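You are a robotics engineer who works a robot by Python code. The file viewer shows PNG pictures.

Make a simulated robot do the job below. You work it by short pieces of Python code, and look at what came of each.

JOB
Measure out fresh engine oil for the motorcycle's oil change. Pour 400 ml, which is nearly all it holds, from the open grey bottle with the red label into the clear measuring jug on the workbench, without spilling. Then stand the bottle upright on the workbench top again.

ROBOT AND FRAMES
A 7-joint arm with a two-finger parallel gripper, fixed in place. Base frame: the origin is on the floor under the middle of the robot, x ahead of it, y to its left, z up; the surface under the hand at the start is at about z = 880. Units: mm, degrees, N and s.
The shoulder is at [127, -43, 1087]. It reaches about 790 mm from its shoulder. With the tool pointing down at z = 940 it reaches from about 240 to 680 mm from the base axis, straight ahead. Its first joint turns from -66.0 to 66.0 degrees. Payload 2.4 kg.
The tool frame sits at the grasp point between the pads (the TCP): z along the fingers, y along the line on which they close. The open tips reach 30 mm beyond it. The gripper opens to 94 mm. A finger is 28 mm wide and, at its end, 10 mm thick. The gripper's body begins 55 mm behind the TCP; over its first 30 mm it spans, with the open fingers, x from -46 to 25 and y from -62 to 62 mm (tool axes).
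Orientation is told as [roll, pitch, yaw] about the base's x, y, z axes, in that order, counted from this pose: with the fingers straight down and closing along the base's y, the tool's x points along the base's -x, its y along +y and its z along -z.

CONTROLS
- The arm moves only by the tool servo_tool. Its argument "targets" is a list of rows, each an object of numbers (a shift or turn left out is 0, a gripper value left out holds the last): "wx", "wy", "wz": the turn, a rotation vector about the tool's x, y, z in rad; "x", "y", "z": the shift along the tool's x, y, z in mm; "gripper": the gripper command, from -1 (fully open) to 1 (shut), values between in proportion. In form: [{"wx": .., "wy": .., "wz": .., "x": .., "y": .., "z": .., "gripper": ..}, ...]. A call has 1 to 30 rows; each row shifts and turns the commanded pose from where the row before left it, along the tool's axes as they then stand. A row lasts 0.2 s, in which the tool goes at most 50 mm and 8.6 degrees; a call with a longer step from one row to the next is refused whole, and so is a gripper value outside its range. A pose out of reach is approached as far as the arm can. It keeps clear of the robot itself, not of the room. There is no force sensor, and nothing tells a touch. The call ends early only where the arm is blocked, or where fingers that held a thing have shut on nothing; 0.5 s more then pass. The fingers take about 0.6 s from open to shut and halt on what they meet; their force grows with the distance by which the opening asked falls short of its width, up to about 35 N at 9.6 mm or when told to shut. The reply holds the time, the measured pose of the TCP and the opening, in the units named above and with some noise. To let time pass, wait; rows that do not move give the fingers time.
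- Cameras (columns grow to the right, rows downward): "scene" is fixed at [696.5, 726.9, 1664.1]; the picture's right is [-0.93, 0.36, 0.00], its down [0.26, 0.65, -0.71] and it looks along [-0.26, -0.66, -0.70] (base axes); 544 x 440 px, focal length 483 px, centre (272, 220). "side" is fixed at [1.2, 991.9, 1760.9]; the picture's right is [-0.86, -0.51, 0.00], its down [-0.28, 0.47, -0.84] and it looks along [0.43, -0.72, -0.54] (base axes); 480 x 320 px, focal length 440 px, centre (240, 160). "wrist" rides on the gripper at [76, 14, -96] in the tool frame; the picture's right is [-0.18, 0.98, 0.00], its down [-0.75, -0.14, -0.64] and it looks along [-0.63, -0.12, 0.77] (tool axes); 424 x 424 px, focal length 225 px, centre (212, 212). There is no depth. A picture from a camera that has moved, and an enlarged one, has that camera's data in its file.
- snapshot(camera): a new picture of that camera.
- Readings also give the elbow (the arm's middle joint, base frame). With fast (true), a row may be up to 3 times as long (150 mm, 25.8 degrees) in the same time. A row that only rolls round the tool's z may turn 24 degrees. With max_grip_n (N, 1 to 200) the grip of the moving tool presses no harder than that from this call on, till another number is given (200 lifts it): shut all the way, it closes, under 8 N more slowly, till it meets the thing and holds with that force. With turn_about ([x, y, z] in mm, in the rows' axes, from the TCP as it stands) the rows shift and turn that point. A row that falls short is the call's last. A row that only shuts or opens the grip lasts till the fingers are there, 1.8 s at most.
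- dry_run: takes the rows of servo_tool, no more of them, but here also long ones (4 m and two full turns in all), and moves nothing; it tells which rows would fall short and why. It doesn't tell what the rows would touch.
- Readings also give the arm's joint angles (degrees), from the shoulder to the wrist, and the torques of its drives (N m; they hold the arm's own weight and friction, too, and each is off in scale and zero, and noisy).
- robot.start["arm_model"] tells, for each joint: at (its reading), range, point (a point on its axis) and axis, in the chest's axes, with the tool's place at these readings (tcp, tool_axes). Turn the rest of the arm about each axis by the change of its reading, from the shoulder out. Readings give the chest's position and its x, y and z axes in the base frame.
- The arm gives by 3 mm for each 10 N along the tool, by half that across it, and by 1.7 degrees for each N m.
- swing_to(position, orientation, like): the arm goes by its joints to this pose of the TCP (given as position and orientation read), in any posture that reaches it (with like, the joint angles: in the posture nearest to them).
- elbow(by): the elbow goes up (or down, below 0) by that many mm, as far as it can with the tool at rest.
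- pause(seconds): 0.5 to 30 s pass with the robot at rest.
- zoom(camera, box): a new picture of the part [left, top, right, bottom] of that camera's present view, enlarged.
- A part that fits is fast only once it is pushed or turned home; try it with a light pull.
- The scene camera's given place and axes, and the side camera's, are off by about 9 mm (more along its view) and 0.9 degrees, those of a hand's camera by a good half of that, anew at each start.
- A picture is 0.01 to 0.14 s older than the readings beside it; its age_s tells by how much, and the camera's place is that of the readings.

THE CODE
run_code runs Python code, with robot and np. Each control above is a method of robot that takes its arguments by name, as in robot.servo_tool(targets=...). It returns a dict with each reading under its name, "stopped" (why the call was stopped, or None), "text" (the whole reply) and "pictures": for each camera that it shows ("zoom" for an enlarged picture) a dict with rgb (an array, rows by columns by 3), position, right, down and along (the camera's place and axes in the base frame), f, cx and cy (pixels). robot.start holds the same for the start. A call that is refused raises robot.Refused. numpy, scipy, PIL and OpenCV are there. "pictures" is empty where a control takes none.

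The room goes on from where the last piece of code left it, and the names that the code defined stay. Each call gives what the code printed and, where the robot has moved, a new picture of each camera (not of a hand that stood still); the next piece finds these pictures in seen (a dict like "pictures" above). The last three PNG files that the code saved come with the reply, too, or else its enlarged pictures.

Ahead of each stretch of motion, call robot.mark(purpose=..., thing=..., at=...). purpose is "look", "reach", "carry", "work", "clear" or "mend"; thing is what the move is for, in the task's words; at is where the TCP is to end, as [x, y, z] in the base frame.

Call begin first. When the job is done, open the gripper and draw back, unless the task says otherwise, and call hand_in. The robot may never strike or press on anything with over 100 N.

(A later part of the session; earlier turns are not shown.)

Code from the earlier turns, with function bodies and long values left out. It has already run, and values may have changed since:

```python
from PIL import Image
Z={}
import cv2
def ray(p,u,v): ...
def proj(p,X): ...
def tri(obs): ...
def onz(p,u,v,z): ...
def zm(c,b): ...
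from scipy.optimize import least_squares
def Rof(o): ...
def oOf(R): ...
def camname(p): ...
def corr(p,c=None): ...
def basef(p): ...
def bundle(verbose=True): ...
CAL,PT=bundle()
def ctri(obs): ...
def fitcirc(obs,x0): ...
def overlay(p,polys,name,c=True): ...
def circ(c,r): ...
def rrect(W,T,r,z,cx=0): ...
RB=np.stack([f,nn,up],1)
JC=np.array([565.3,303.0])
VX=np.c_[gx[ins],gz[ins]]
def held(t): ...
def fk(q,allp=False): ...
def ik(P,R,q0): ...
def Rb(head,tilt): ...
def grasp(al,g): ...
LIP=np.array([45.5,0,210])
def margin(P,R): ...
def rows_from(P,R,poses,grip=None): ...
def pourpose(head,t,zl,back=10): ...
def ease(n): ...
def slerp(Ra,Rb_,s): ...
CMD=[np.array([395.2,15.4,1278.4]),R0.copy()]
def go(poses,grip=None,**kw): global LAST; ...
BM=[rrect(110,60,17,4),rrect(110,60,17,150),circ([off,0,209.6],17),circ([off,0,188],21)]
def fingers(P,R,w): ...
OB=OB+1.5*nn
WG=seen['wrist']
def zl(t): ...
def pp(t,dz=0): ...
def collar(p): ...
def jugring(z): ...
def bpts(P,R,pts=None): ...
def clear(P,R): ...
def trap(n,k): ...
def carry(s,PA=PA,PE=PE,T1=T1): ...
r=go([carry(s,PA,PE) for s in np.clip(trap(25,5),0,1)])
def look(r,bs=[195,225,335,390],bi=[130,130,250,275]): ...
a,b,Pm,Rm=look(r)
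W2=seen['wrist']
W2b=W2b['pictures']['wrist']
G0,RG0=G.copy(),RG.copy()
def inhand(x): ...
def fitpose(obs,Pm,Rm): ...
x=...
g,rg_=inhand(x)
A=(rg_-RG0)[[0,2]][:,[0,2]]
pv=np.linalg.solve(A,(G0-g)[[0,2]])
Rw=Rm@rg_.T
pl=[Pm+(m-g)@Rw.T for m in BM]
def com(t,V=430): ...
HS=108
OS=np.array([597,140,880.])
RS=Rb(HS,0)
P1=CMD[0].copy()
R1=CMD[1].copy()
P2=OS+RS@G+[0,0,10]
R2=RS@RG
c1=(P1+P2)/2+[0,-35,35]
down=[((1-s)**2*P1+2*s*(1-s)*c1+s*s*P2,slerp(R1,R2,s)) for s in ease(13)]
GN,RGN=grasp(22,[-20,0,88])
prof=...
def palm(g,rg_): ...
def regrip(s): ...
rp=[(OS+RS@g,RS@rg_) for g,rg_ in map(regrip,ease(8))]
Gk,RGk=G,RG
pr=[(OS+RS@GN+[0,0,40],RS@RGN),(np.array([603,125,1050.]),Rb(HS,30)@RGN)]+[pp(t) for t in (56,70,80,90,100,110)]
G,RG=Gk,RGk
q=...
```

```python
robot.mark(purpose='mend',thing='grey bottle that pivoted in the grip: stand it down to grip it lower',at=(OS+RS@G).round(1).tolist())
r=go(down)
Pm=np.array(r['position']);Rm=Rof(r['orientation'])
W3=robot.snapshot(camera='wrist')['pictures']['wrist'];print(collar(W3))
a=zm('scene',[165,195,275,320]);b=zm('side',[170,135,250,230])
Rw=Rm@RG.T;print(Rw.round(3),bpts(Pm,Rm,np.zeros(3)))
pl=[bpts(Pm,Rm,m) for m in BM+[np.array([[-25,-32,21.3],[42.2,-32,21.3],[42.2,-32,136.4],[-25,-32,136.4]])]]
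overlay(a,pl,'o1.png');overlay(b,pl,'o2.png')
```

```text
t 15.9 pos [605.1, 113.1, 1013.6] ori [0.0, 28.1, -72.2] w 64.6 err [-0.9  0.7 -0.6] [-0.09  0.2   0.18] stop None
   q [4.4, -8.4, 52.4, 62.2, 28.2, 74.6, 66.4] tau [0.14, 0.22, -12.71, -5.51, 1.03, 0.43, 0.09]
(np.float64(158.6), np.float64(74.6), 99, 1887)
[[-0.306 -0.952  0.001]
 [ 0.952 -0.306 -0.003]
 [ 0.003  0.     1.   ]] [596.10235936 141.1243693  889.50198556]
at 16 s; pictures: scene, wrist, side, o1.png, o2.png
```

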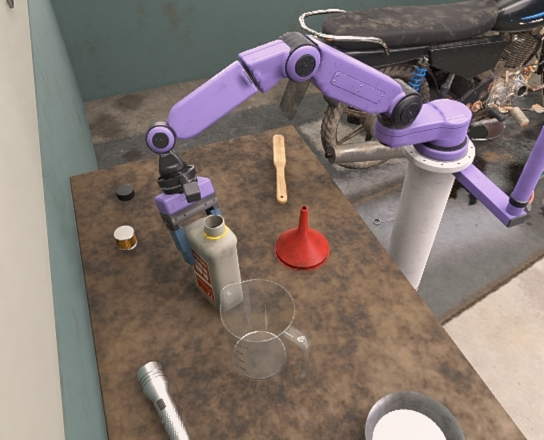

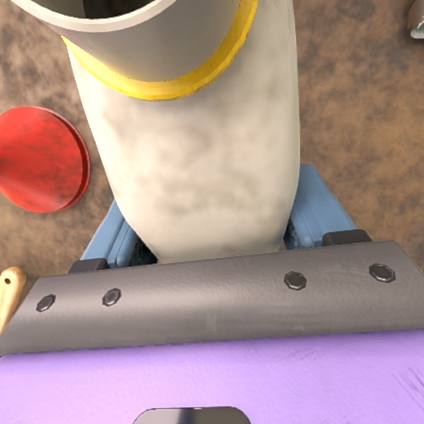

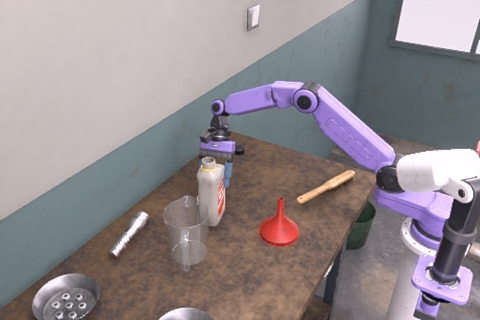

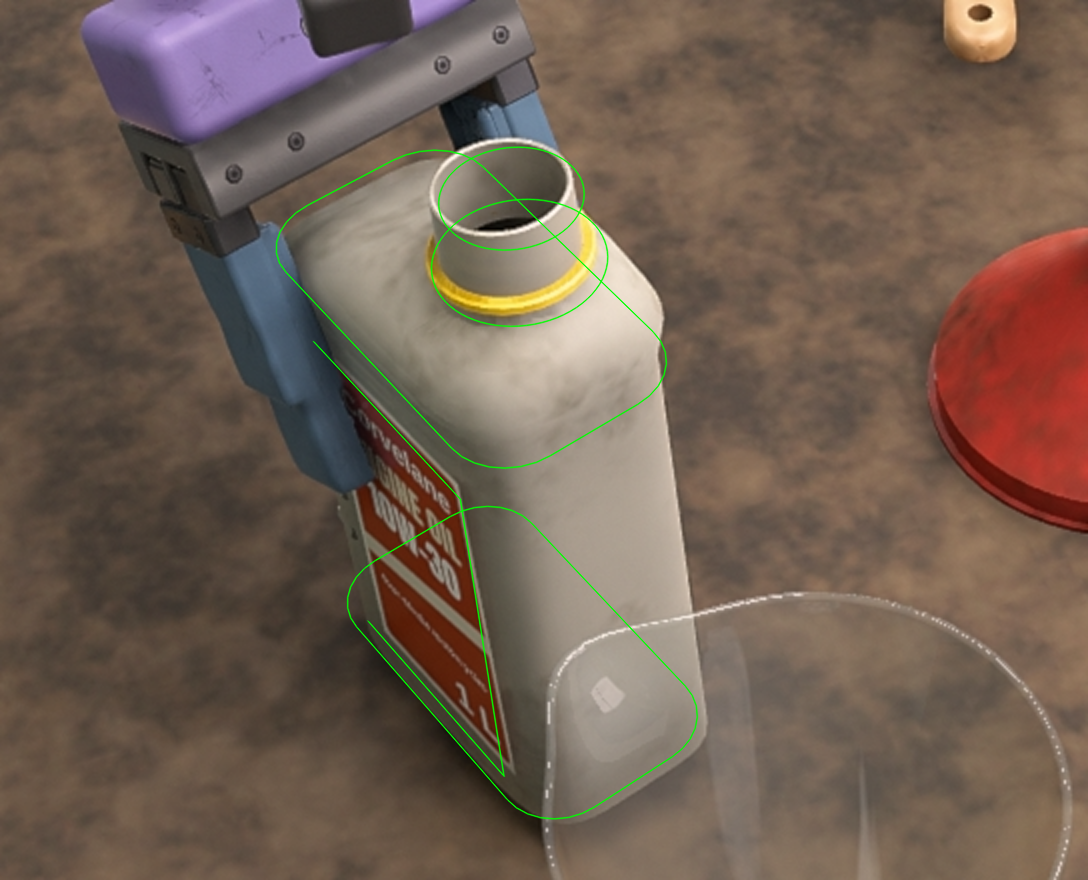

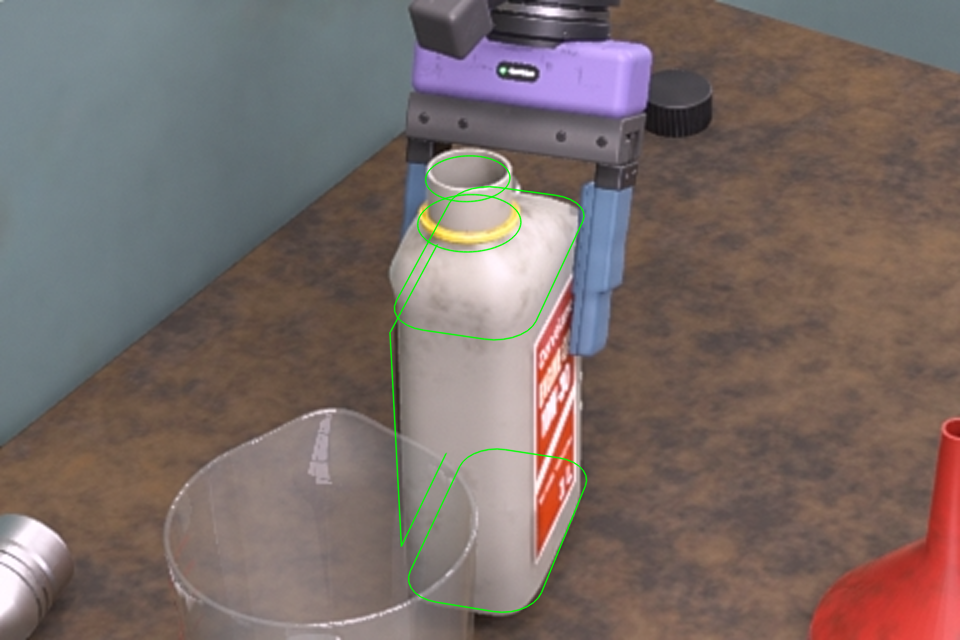

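```python
x=fitpose([([-25,-32,21.3],a,191.5,315),([42.2,-32,21.3],a,257.5,387),([42.2,-32,136.4],a,229.5,243),
 ([29,0,209.6],a,251.5,93),([29,0,209.6],b,235,86)],Pm,Rm)
if 62<x[0]<67 and abs(x[2]-124)<3:
    G,RG=grasp(x[0],[x[1],0,x[2]]);AL=x[0]
    P1=CMD[0].copy();R1=CMD[1].copy();R2=RS@RG;P2=OS+RS@G+[0,0,-1.5]
    r=go([(P1+(P2-P1)*s,slerp(R1,R2,min(1,1.4*s))) for s in ease(4)])
    Pm=np.array(r['position']);Rm=Rof(r['orientation'])
    W4=robot.snapshot(camera='wrist')['pictures']['wrist'];print(collar(W4))
    a=zm('scene',[165,195,275,320]);b=zm('side',[170,135,250,230])
    LAB=np.array([[-25,-32,21.3],[42.2,-32,21.3],[42.2,-32,136.4],[-25,-32,136.4]])
    pl=[OS+m@RS.T for m in BM+[LAB]]
    overlay(a,pl,'o1.png');overlay(b,pl,'o2.png')
```

```text
[ 64.5 -28.5 125.3  -1.1] [-0.6 -0.1 -0.1  0.6  0.2  0.4  0.2 -0.6  0.4 -0.2 -0.3]
t 16.9 pos [606.3, 112.9, 1007.3] ori [0.1, 25.7, -71.8] w 64.6 err [0.5 0.  3.5] [-0.01  0.2  -0.18] stop None
   q [4.0, -8.7, 52.3, 63.3, 26.3, 72.6, 66.7] tau [1.66, 0.64, -8.79, -3.85, 0.15, 0.08, 0.07]
(np.float64(172.7), np.float64(70.9), 99, 2298)
at 17 s; pictures: scene, wrist, side, o1.png, o2.png
```

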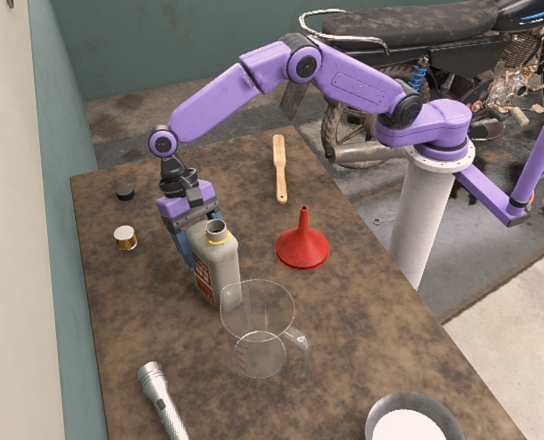

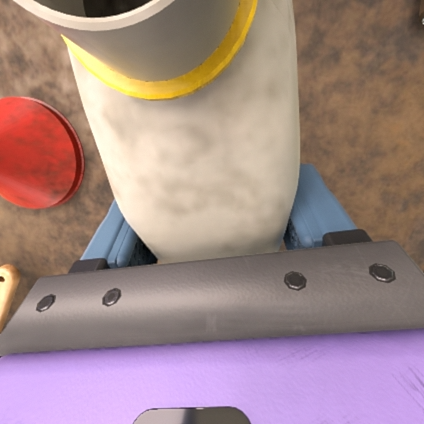

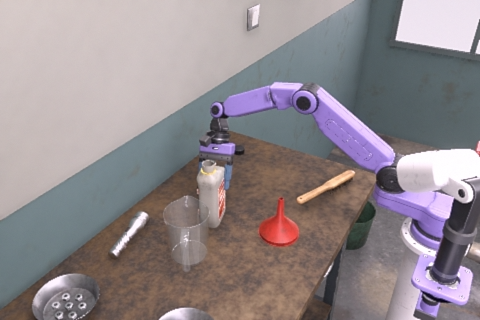

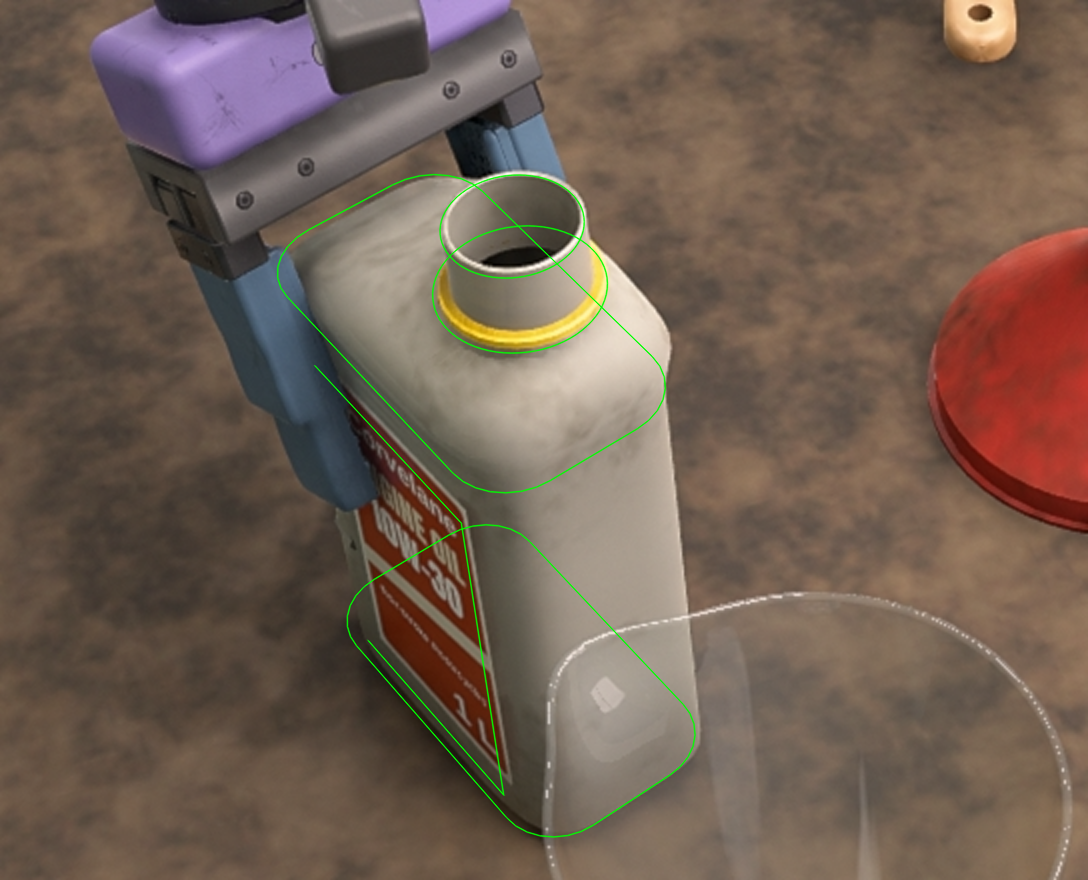

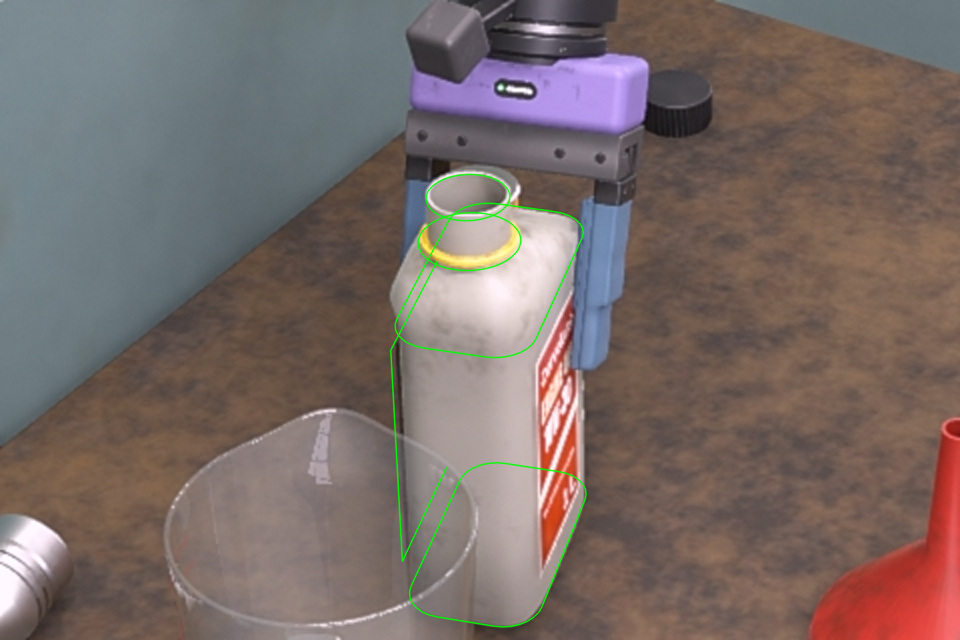

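```python
Gs=G+[0,0,1.]
def regrip(s):
    return grasp(AL+(22-AL)*s,Gs+(GN-Gs)*s+np.array([-16,0,4])*4*s*(1-s))
cl=[palm(*regrip(s)) for s in np.linspace(0,1,11)];print(np.array(cl).T)
rp=[(OS+RS@g,RS@rg_) for g,rg_ in map(regrip,ease(9))]
if min(c[0] for c in cl)>5.5:
    robot.mark(purpose='mend',thing='grey bottle: grip it lower, on its flat body',at=rp[-1][0].round(1).tolist())
    r=go([tuple(CMD)]+rp,-1)
    Pm=np.array(r['position']);Rm=Rof(r['orientation'])
    a=zm('scene',[155,185,275,320]);b=zm('side',[170,135,250,230])
    pl=[OS+m@RS.T for m in BM+[LAB]]
    overlay(a,pl+fingers(Pm,Rm,94),'o1.png');overlay(b,pl+fingers(Pm,Rm,94),'o2.png')
    W5=robot.snapshot(camera='wrist')['pictures']['wrist'];overlay(W5,pl[:1],'o3.png')
```

```text
[[ 8.7 10.2 10.   9.7  9.   8.   8.8  9.9 10.9  9.9  6.6]
 [26.3 32.2 38.2 44.  45.8 44.8 42.7 39.  33.9 28.1 22.2]]
t 19.4 pos [604.0, 121.5, 968.4] ori [0.4, 68.0, -71.5] w 93.5 err [0.8 0.5 0.4] [ 0.06  0.   -0.19] stop None
   q [7.9, -4.1, 75.6, 47.3, 59.8, 94.9, 51.3] tau [0.18, 0.0, -11.21, -3.37, 0.84, 0.47, 0.12]
at 19 s; pictures: scene, wrist, side, o1.png, o2.png, o3.png
```

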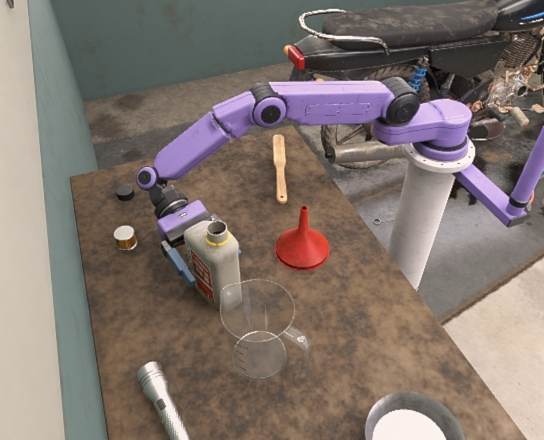

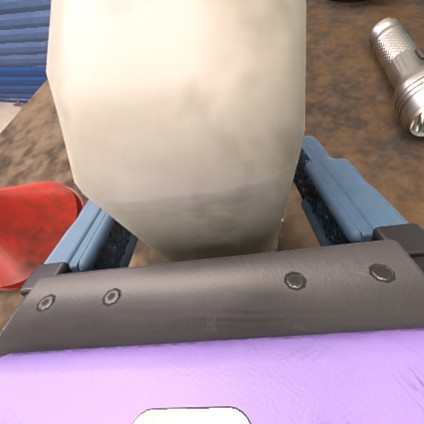

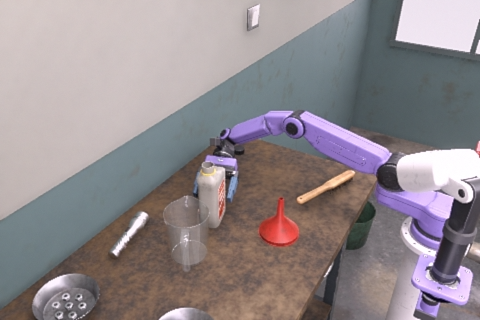

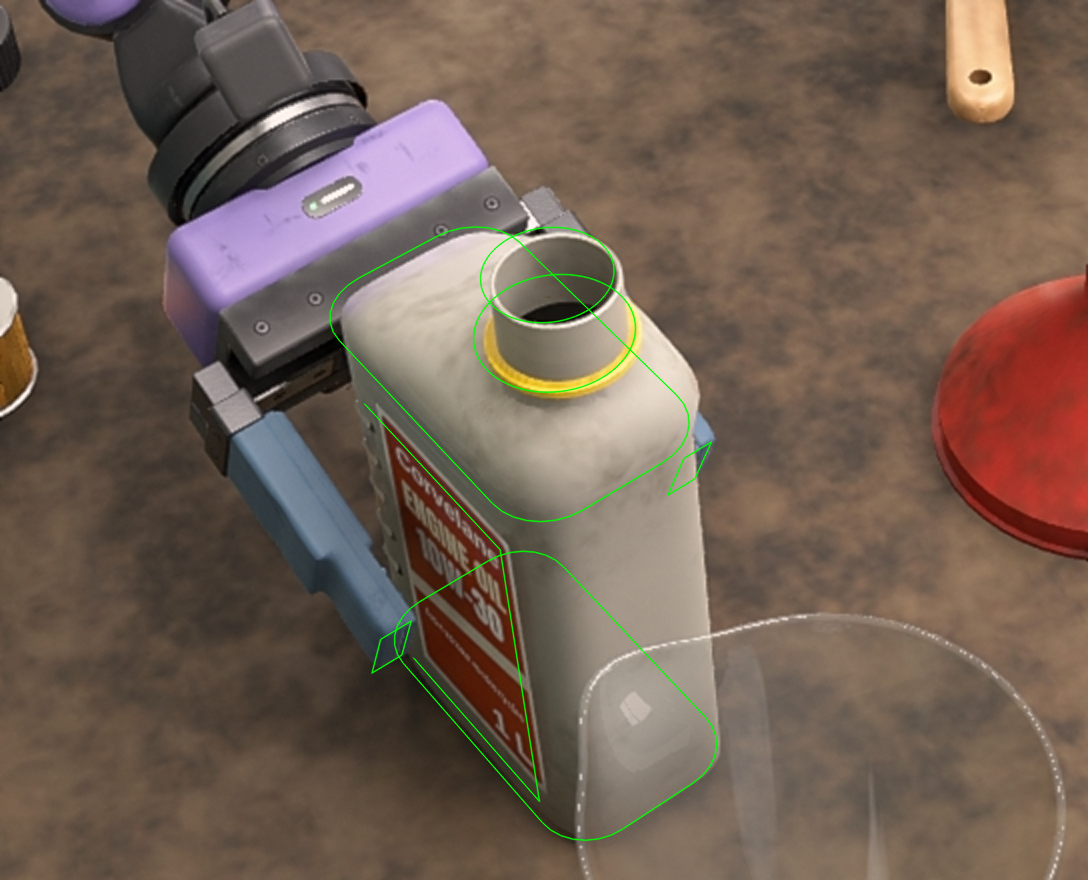

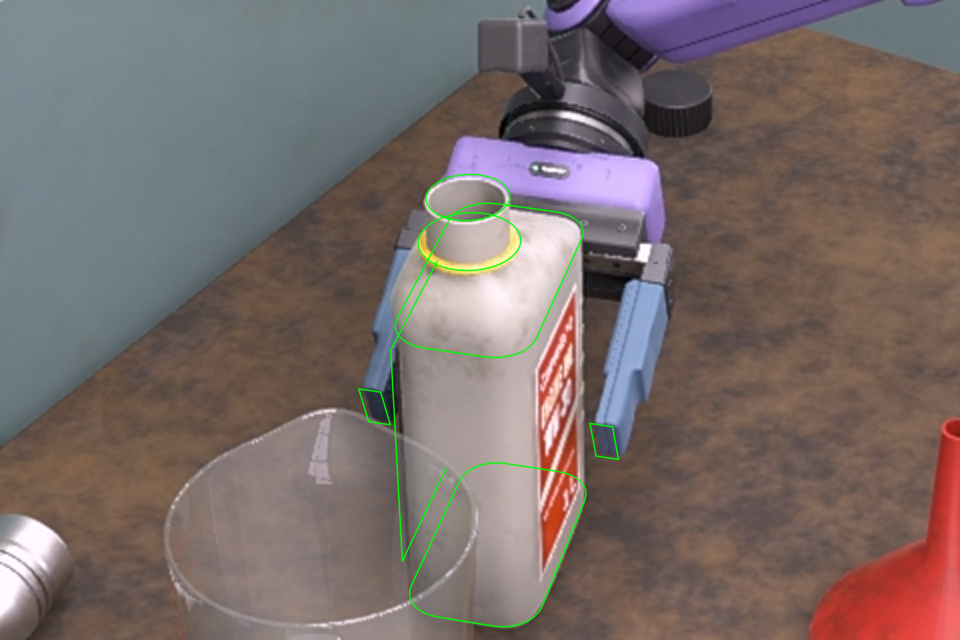

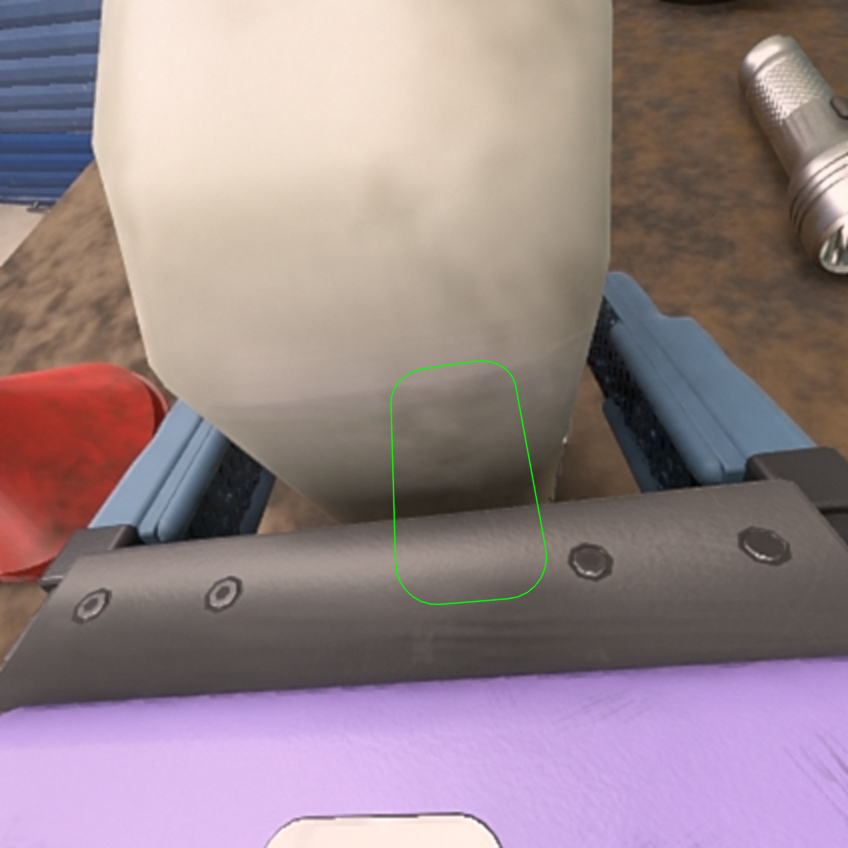

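```python
M,e=ctri([(a,278.5,139),(b,234,99.5)]);print('mouth',M,e,RS.T@(M-OS))
r=go([tuple(CMD)],1)
Pm=np.array(r['position']);Rm=Rof(r['orientation']);PG2=Pm.copy();RG2=Rm.copy();CG2=[CMD[0].copy(),CMD[1].copy()]
WG2=robot.snapshot(camera='wrist')['pictures']['wrist']
a=zm('scene',[155,185,275,320]);b=zm('side',[170,135,250,230])
OS2=OS+RS@[2,0,0]
print(RS.T@(Pm-OS2))
G,RG=grasp(22,(RS.T@(Pm-OS2))*[1,0,1])
pl=[bpts(Pm,Rm,m) for m in BM+[LAB]]
overlay(a,pl,'o1.png');overlay(b,pl,'o2.png')
HP=108;T1=60
PA=CMD[0].copy();PE=pp(T1,6)[0]
def rise(s,PA=PA,PE=PE,T1=T1):
    c1=PA+[0,0,70];c2=PE+RS@[-25,0,-8]
    P=(1-s)**3*PA+3*s*(1-s)**2*c1+3*s*s*(1-s)*c2+s**3*PE
    return P,Rb(HP,T1*s**1.5)@RG
upp=[rise(s) for s in ease(18)]
print([clear(*p) for p in upp])
for t in range(60,112,6): print(t,round(zl(t)),clear(*pp(t)))
```

```text
mouth [ 586.1  170.3 1090.5] [0.3 0.3] [ 32.18529768   1.0033011  210.5       ]
t 20.7 pos [603.8, 121.4, 968.2] ori [0.3, 68.0, -71.9] w 64.1 err [0.6 0.4 0.2] [-0.21  0.   -0.04] stop None
   q [7.9, -4.1, 75.6, 47.4, 59.8, 94.9, 51.3] tau [0.23, -0.19, -11.18, -3.77, 0.83, 0.53, 0.08]
[-21.79096676  -0.71946822  88.2       ]
[(40, 115, 1, 28), (40, 115, 6, 29), (40, 115, 12, 31), (39, 116, 20, 32), (38, 118, 28, 34), (37, 120, 36, 35), (37, 125, 44, 36), (37, 129, 51, 36), (36, 135, 57, 35), (36, 141, 63, 35), (35, 146, 68, 34), (33, 152, 72, 34), (29, 157, 77, 34), (26, 161, 81, 34), (22, 165, 84, 35), (19, 167, 87, 36), (17, 169, 89, 36), (16, 169, 90, 36)]
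60 1078 (11, 166, 84, 38)
66 1071 (11, 174, 96, 37)
72 1064 (12, 176, 109, 36)
78 1058 (11, 178, 124, 35)
84 1053 (11, 183, 140, 34)
90 1048 (11, 190, 157, 32)
96 1045 (14, 193, 160, 30)
102 1045 (19, 196, 165, 26)
108 1045 (24, 200, 165, 22)
at 21 s; pictures: scene, wrist, side, o1.png, o2.png
```

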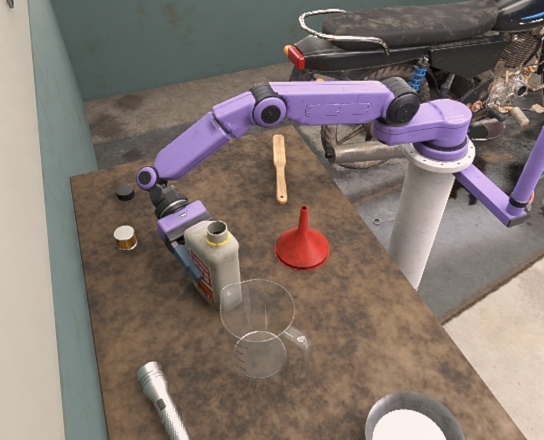

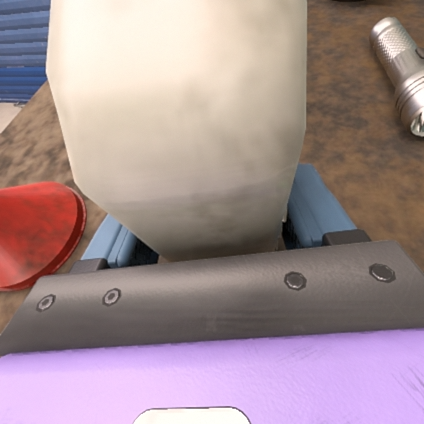

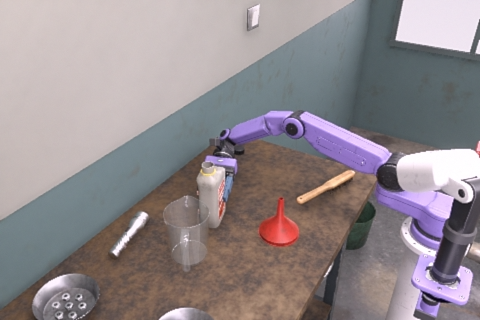

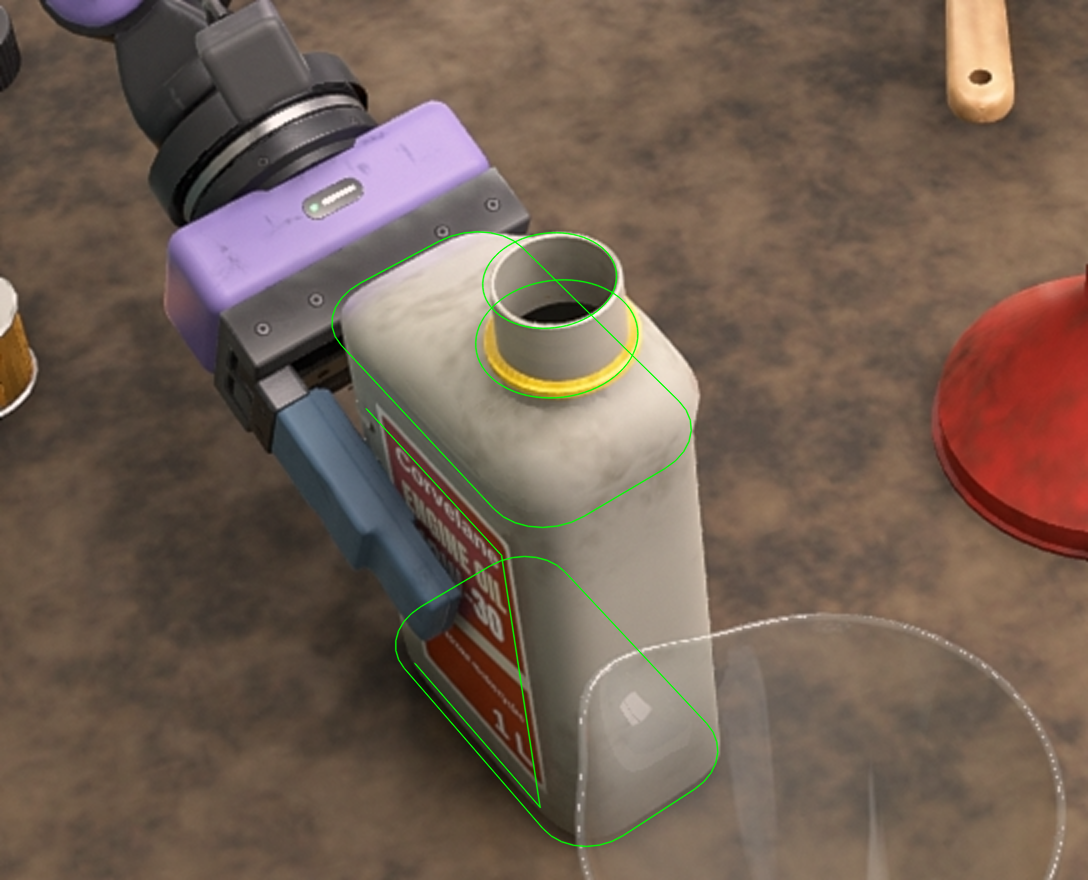

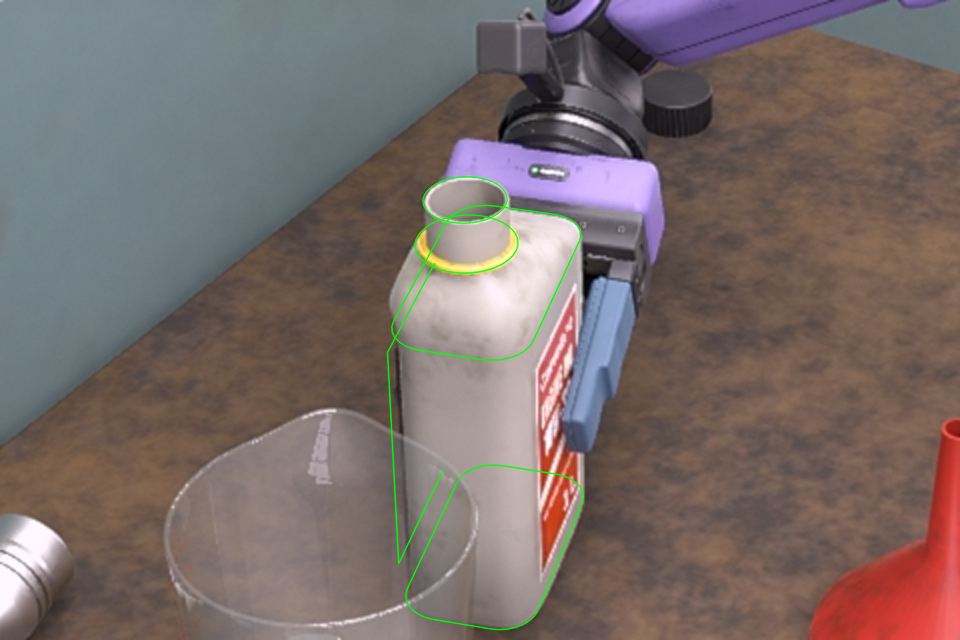

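```python
robot.mark(purpose='carry',thing='open grey bottle, mouth over the measuring jug',at=PE.round(1).tolist())
r=go(upp)
a,b,Pm,Rm=look(r,[165,225,335,390])
pl=[bpts(Pm,Rm,m) for m in BM+[LAB]]+[jugring(1025)]
overlay(a,pl,'o1.png');overlay(b,pl,'o2.png')
```

```text
t 24.8 pos [615.6, 151.0, 1081.8] ori [0.0, 8.1, -72.1] w 64.1 err [0.5 1.2 0.6] [-0.01  0.1   0.1 ] stop None
   q [-0.7, -13.3, 48.7, 49.9, 8.1, 82.1, 85.0] tau [0.25, 0.28, -12.55, -5.93, 0.17, 0.07, 0.12]
tilt 59.9 lip [ 572.8  283.4 1084.7]
at 25 s; pictures: scene, wrist, side, o1.png, o2.png
```

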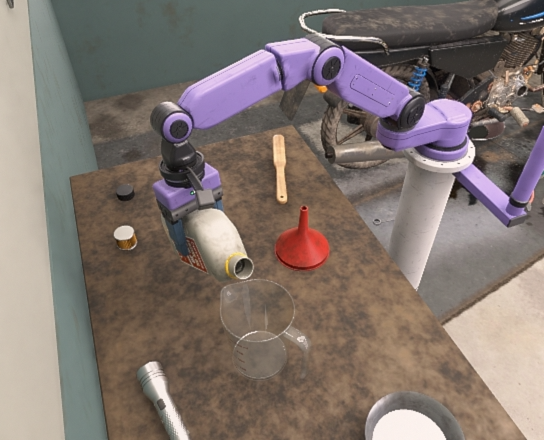

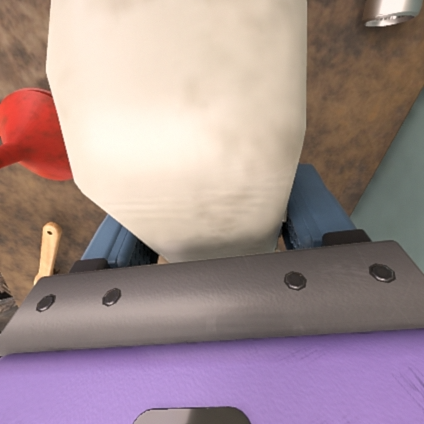

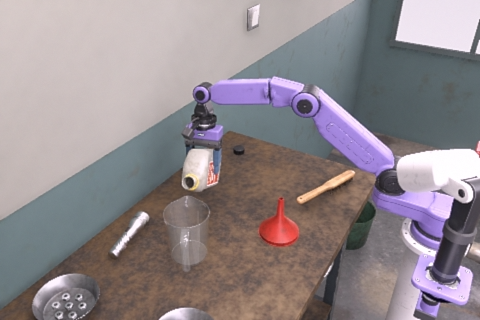

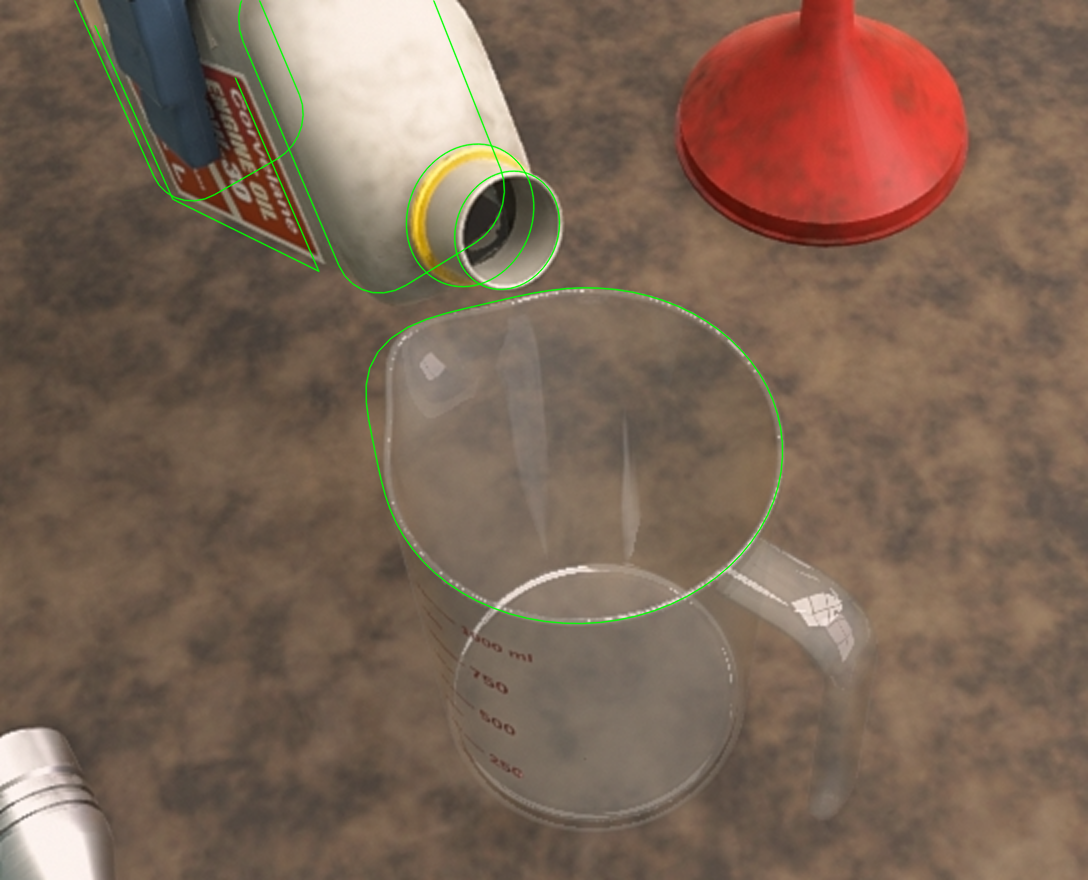

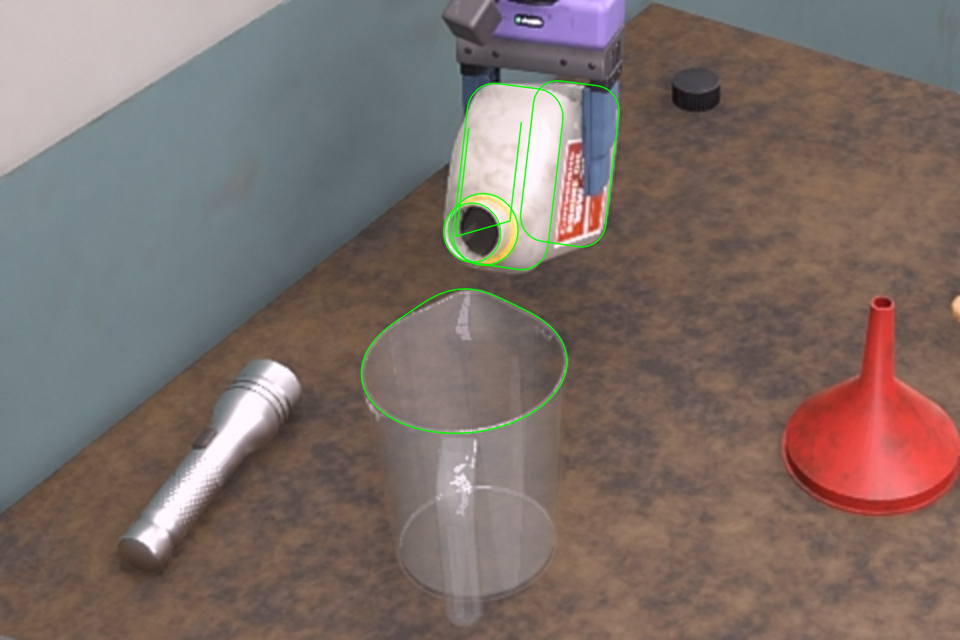

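```python
BACK=15
def zl(t):
    a=np.radians(t);return max(1025+13+9.5/np.sin(a)+55/np.tan(a),1044)
print([clear(*pp(t))[0] for t in range(62,110,6)])
EJ=zm('scene',[205,265,325,385]);EI=zm('side',[148,180,228,275])
def lev(V): return np.interp(V,[0,250,500,750,1000],[884.4,917.6,948,976,1002])
def rad(z): return np.interp(z,[884,1025],[47.6,57.6])
def levc(V): z=lev(V);return circ([JC[0],JC[1],z],rad(z))
robot.mark(purpose='work',thing='pour 400 ml of oil from the grey bottle into the measuring jug',at=pp(95)[0].round(1).tolist())
d0=CMD[0]-pp(60)[0]
ts=60+np.cumsum([.4,.9,1.2,1.3,1.3,1.2,1.1,1,.9,.8,.7,.6,.6,.5,.5,.4,.4,.4,.4,.4])
poses=[(pp(t)[0]+d0*max(0,1-(t-60)/7),pp(t)[1]) for t in ts]
r=go(poses);TL=ts[-1]
def view():
    a=zm('scene',[205,255,325,385]);b=zm('side',[148,175,228,275]);return a,b
a,b=view();print(TL)
```

```text
[10, 11, 11, 11, 11, 11, 15, 20]
t 28.9 pos [613.1, 161.4, 1095.8] ori [-0.1, -6.6, -72.1] w 64.1 err [ 1.4  1.1 -0.2] [0.11 0.4  0.1 ] stop None
   q [-5.2, -14.6, 47.2, 49.8, -6.7, 83.3, 92.8] tau [0.56, 0.13, -12.4, -6.06, -0.06, 0.01, 0.04]
75.0
at 29 s; pictures: scene, wrist, side, 076_zoom.png, 078_zoom.png, 079_zoom.png
```

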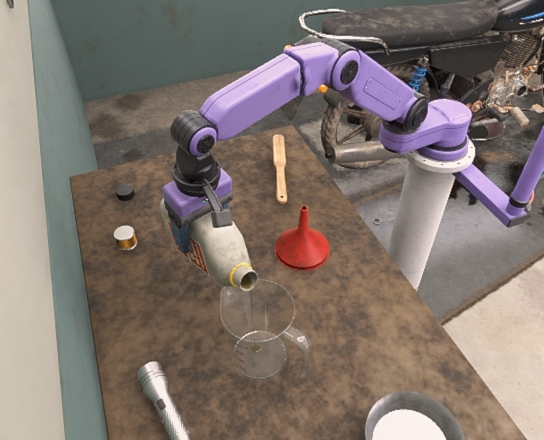

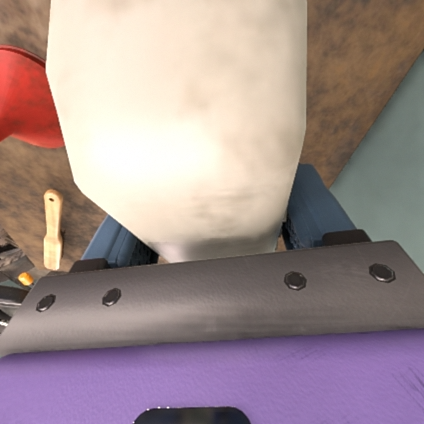

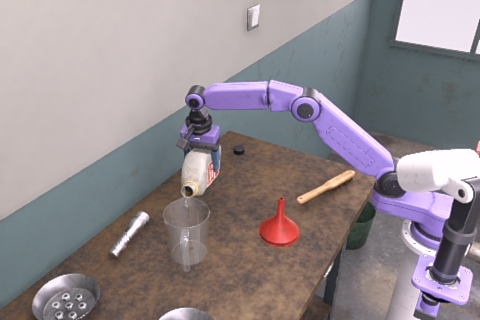

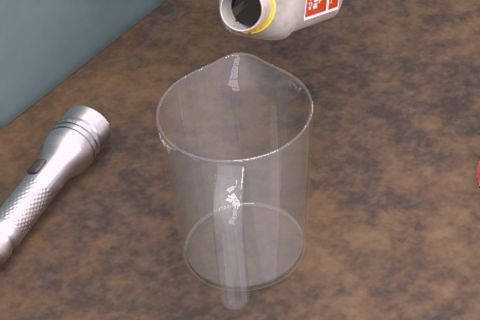

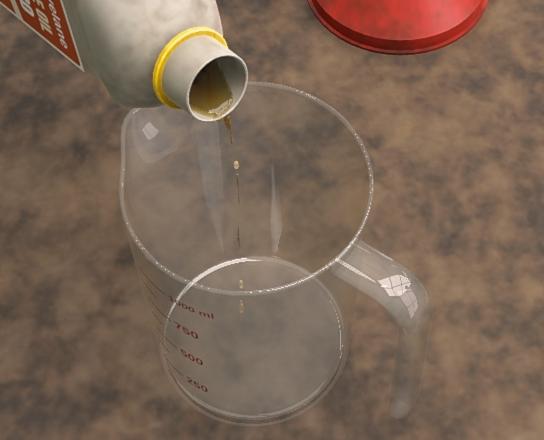

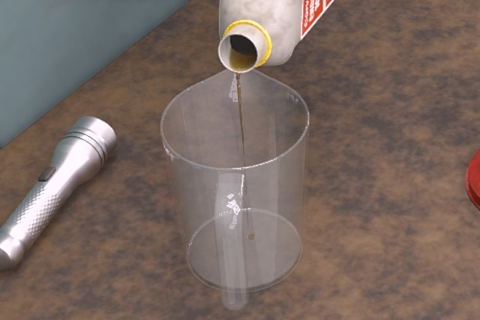

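```python
def tiltto(t1,n):
    global TL
    r=go([pp(t) for t in np.linspace(TL,t1,n+1)[1:]]);TL=t1;return r
r=tiltto(85,28)
a,b=view()
```

```text
t 36.2 pos [610.0, 168.8, 1108.7] ori [-0.2, -17.0, -71.9] w 64.1 err [ 0.8  1.  -0.1] [ 0.17 -0.   -0.1 ] stop None
   q [-8.8, -15.0, 47.6, 47.7, -16.8, 86.8, 97.0] tau [0.1, 0.15, -11.93, -5.5, -0.51, 0.05, 0.08]
at 37 s; pictures: scene, wrist, side, 082_zoom.png, 083_zoom.png
```

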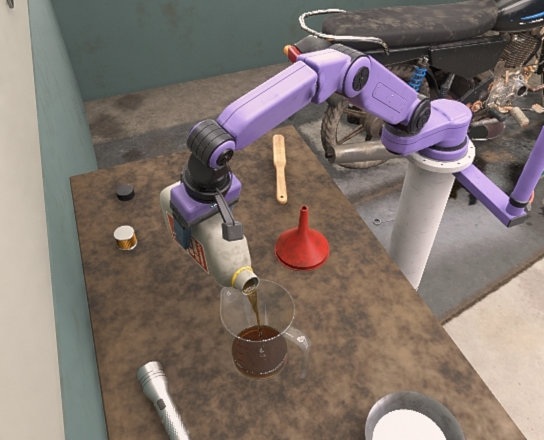

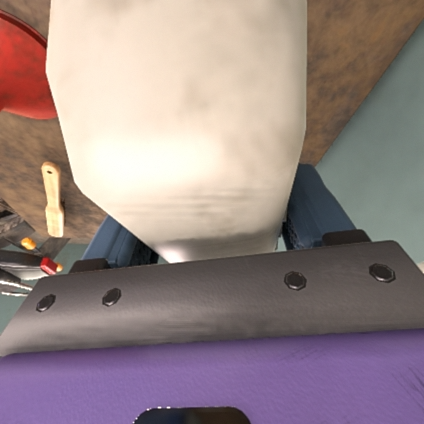

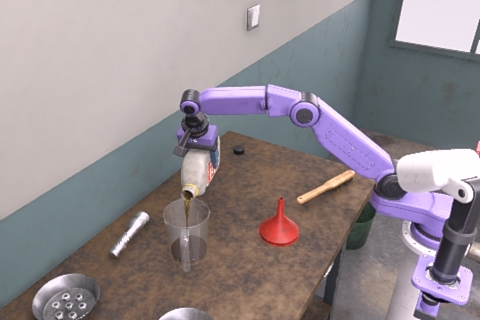

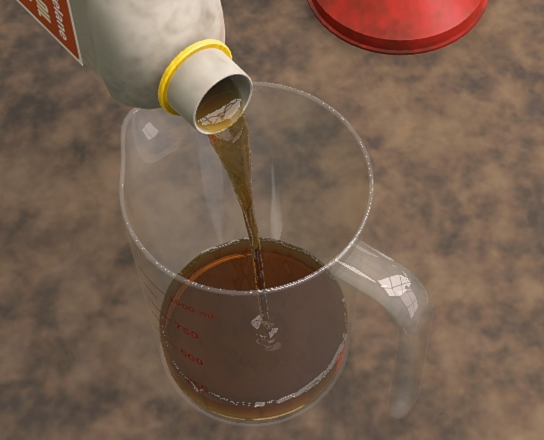

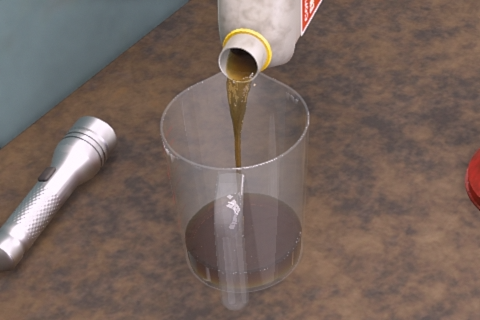

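```python
from scipy.ndimage import map_coordinates,gaussian_filter1d
Vs=np.arange(40,520,2.)
def level(p,angs):
    q=corr(p);g=p['rgb'].astype(float).mean(2);an=np.radians(angs);z=lev(Vs)[:,None];rr=rad(z)
    X=np.stack([JC[0]+rr*np.cos(an),JC[1]+rr*np.sin(an),z+0*an],-1);uv=proj(q,X)-0.5
    I=np.median(map_coordinates(g,[uv[...,1],uv[...,0]],order=1),1)
    d=gaussian_filter1d(I,2,order=1);return Vs[np.argmax(d)]
AS=np.r_[np.arange(215,245,1.5),np.arange(268,295,1.5)];AI=np.r_[np.arange(265,295,1.5),np.arange(340,355,1.5)]
print(level(a,AS),level(b,AI))
r=tiltto(89,12)
a,b=view();print(level(a,AS),level(b,AI))
overlay(a,[levc(250),levc(400)],'o1.png');overlay(b,[levc(250),levc(400)],'o2.png')
```

```text
112.0 128.0
t 43.5 pos [608.3, 172.8, 1112.8] ori [0.0, -20.9, -72.0] w 64.0 err [ 0.4  1.  -0.8] [ 0.   0.1 -0. ] stop None
   q [-10.0, -15.4, 47.6, 47.7, -20.7, 87.6, 98.7] tau [0.45, -0.21, -11.38, -4.94, -0.48, 0.01, 0.12]
236.0 238.0
at 44 s; pictures: scene, wrist, side, o1.png, o2.png
```

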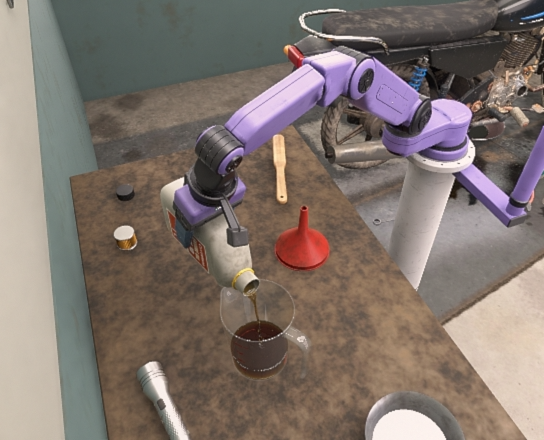

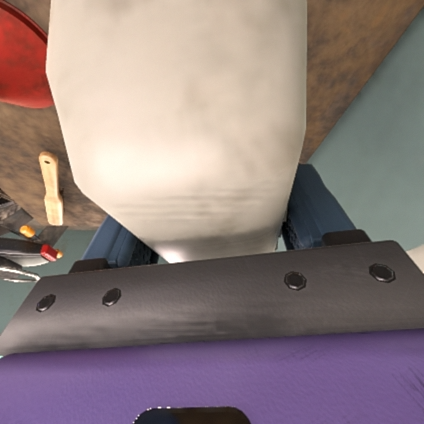

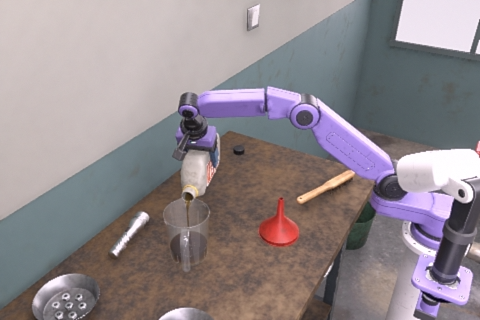

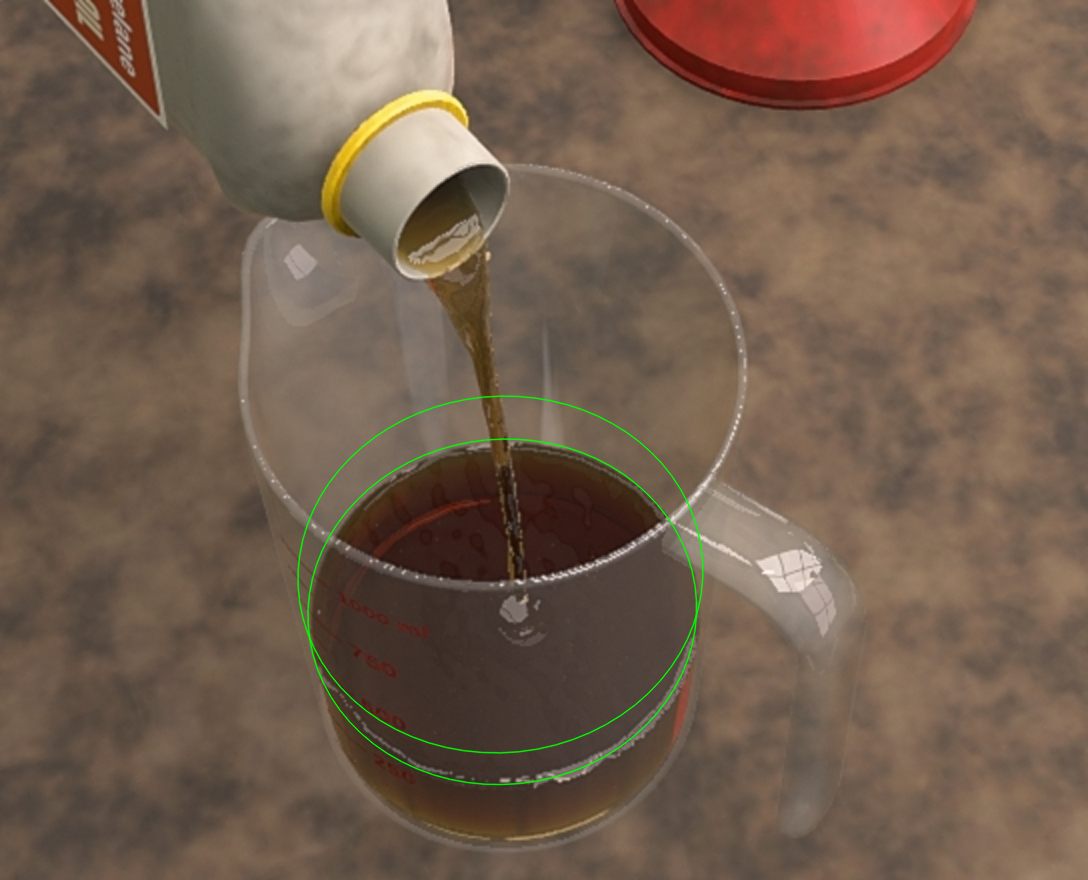

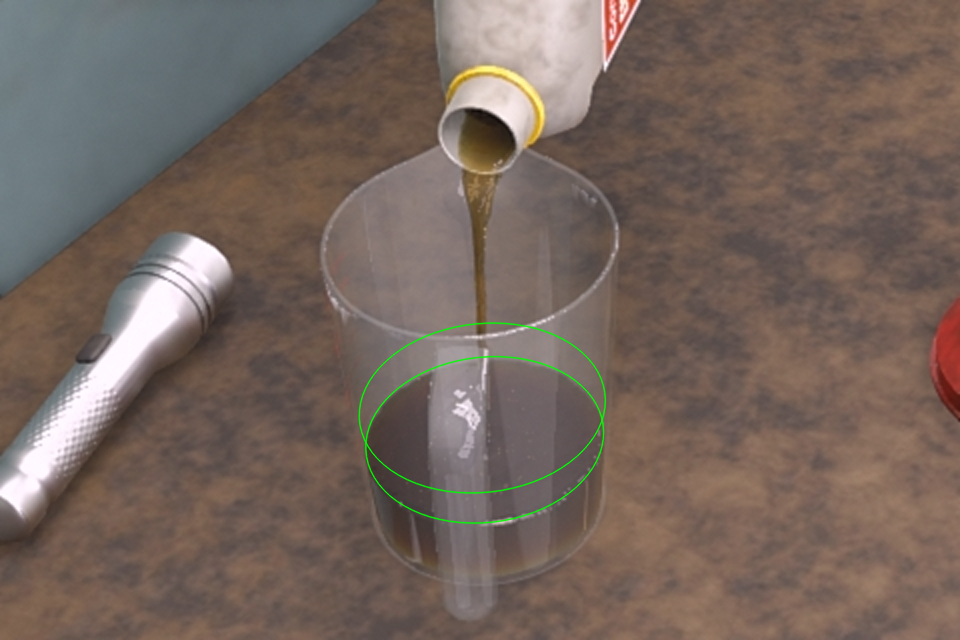

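```python
import time
LOG=[]
def meas(t):
    z=robot.zoom(camera='scene',box=[205,255,325,385]);p=z['pictures']['zoom']
    V=level(p,AS)+6;LOG.append((z.get('t',t),TL,V));return V
def rate():
    if len(LOG)<2: return 12.
    return max(0,(LOG[-1][2]-LOG[-2][2])/max(.4,LOG[-1][0]-LOG[-2][0]))
r=tiltto(92.5,13);V=meas(r['t'])
for i in range(40):
    q_=rate()
    if V+q_*1.1>=397 or TL>=108: break
    if (V<345 and q_<22) or (V<378 and q_<9) or q_<3: r=tiltto(TL+(1.5 if V<345 else 1.0),6 if V<345 else 4)
    else: r=robot.pause(seconds=0.5)
    V=meas(r['t'])
TMAX=TL
r=go([pp(TL+(74-TL)*s) for s in (.2,.45,.7,.9,1)]);TL=74
robot.pause(seconds=1.0)
for l in LOG: print(l)
a,b=view();print(level(a,AS),level(b,AI))
overlay(a,[levc(400)],'o1.png');overlay(b,[levc(400)],'o2.png')
m=zm('scene',[222,325,272,380]);Image.fromarray(cv2.resize(np.clip(m['rgb']*1.7,0,255).astype(np.uint8),None,fx=2,fy=2,interpolation=cv2.INTER_CUBIC)).save('o3.png')
```

```text
t 51.0 pos [606.3, 177.6, 1117.5] ori [0.2, -24.6, -71.7] w 63.9 err [-0.3  1.8 -0.1] [-0.32 -0.1  -0.27] stop None
   q [-11.4, -15.7, 47.9, 47.1, -24.3, 88.9, 100.2] tau [0.65, -0.33, -11.45, -4.77, -0.56, 0.01, 0.12]
t 53.0 pos [606.2, 179.5, 1119.4] ori [-0.3, -25.8, -71.7] w 64.0 err [ 0.2  1.9 -0.2] [ 0.17  0.2  -0.27] stop None
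   q [-12.0, -15.5, 48.5, 46.2, -25.4, 89.9, 100.3] tau [0.38, -0.49, -11.41, -4.65, -0.49, 0.01, 0.12]
t 54.6 pos [605.7, 180.7, 1122.6] ori [0.0, -27.3, -71.8] w 64.0 err [ 0.3  1.1 -0.1] [-0.09  0.2  -0.18] stop None
   q [-12.5, -15.5, 48.6, 45.9, -26.9, 90.5, 100.8] tau [0.65, -0.44, -11.23, -4.59, -0.43, -0.01, 0.09]
t 57.0 pos [605.7, 181.8, 1123.3] ori [0.2, -28.5, -71.9] w 63.7 err [ 0.7  0.9 -1.3] [-0.25  0.   -0.09] stop None
   q [-13.0, -15.5, 48.9, 45.3, -28.0, 91.1, 101.2] tau [-0.2, 0.21, -10.79, -4.92, -0.45, 0.17, 0.05]
t 58.6 pos [611.9, 160.9, 1094.0] ori [0.0, -6.0, -72.0] w 63.7 err [ 0.1  1.2 -0.8] [-0. -0. -0.] stop None
   q [-5.9, -13.6, 47.0, 50.4, -6.1, 82.7, 92.3] tau [0.35, -0.6, -11.22, -4.69, -0.07, -0.06, 0.05]
(51.0, 92.5, np.float64(306.0))
(53.0, 94.0, np.float64(342.0))
(54.6, 95.5, np.float64(364.0))
(55.4, 95.5, np.float64(352.0))
(57.0, 96.5, np.float64(384.0))
370.0 392.0
at 60 s; pictures: scene, wrist, side, o1.png, o2.png, o3.png
```

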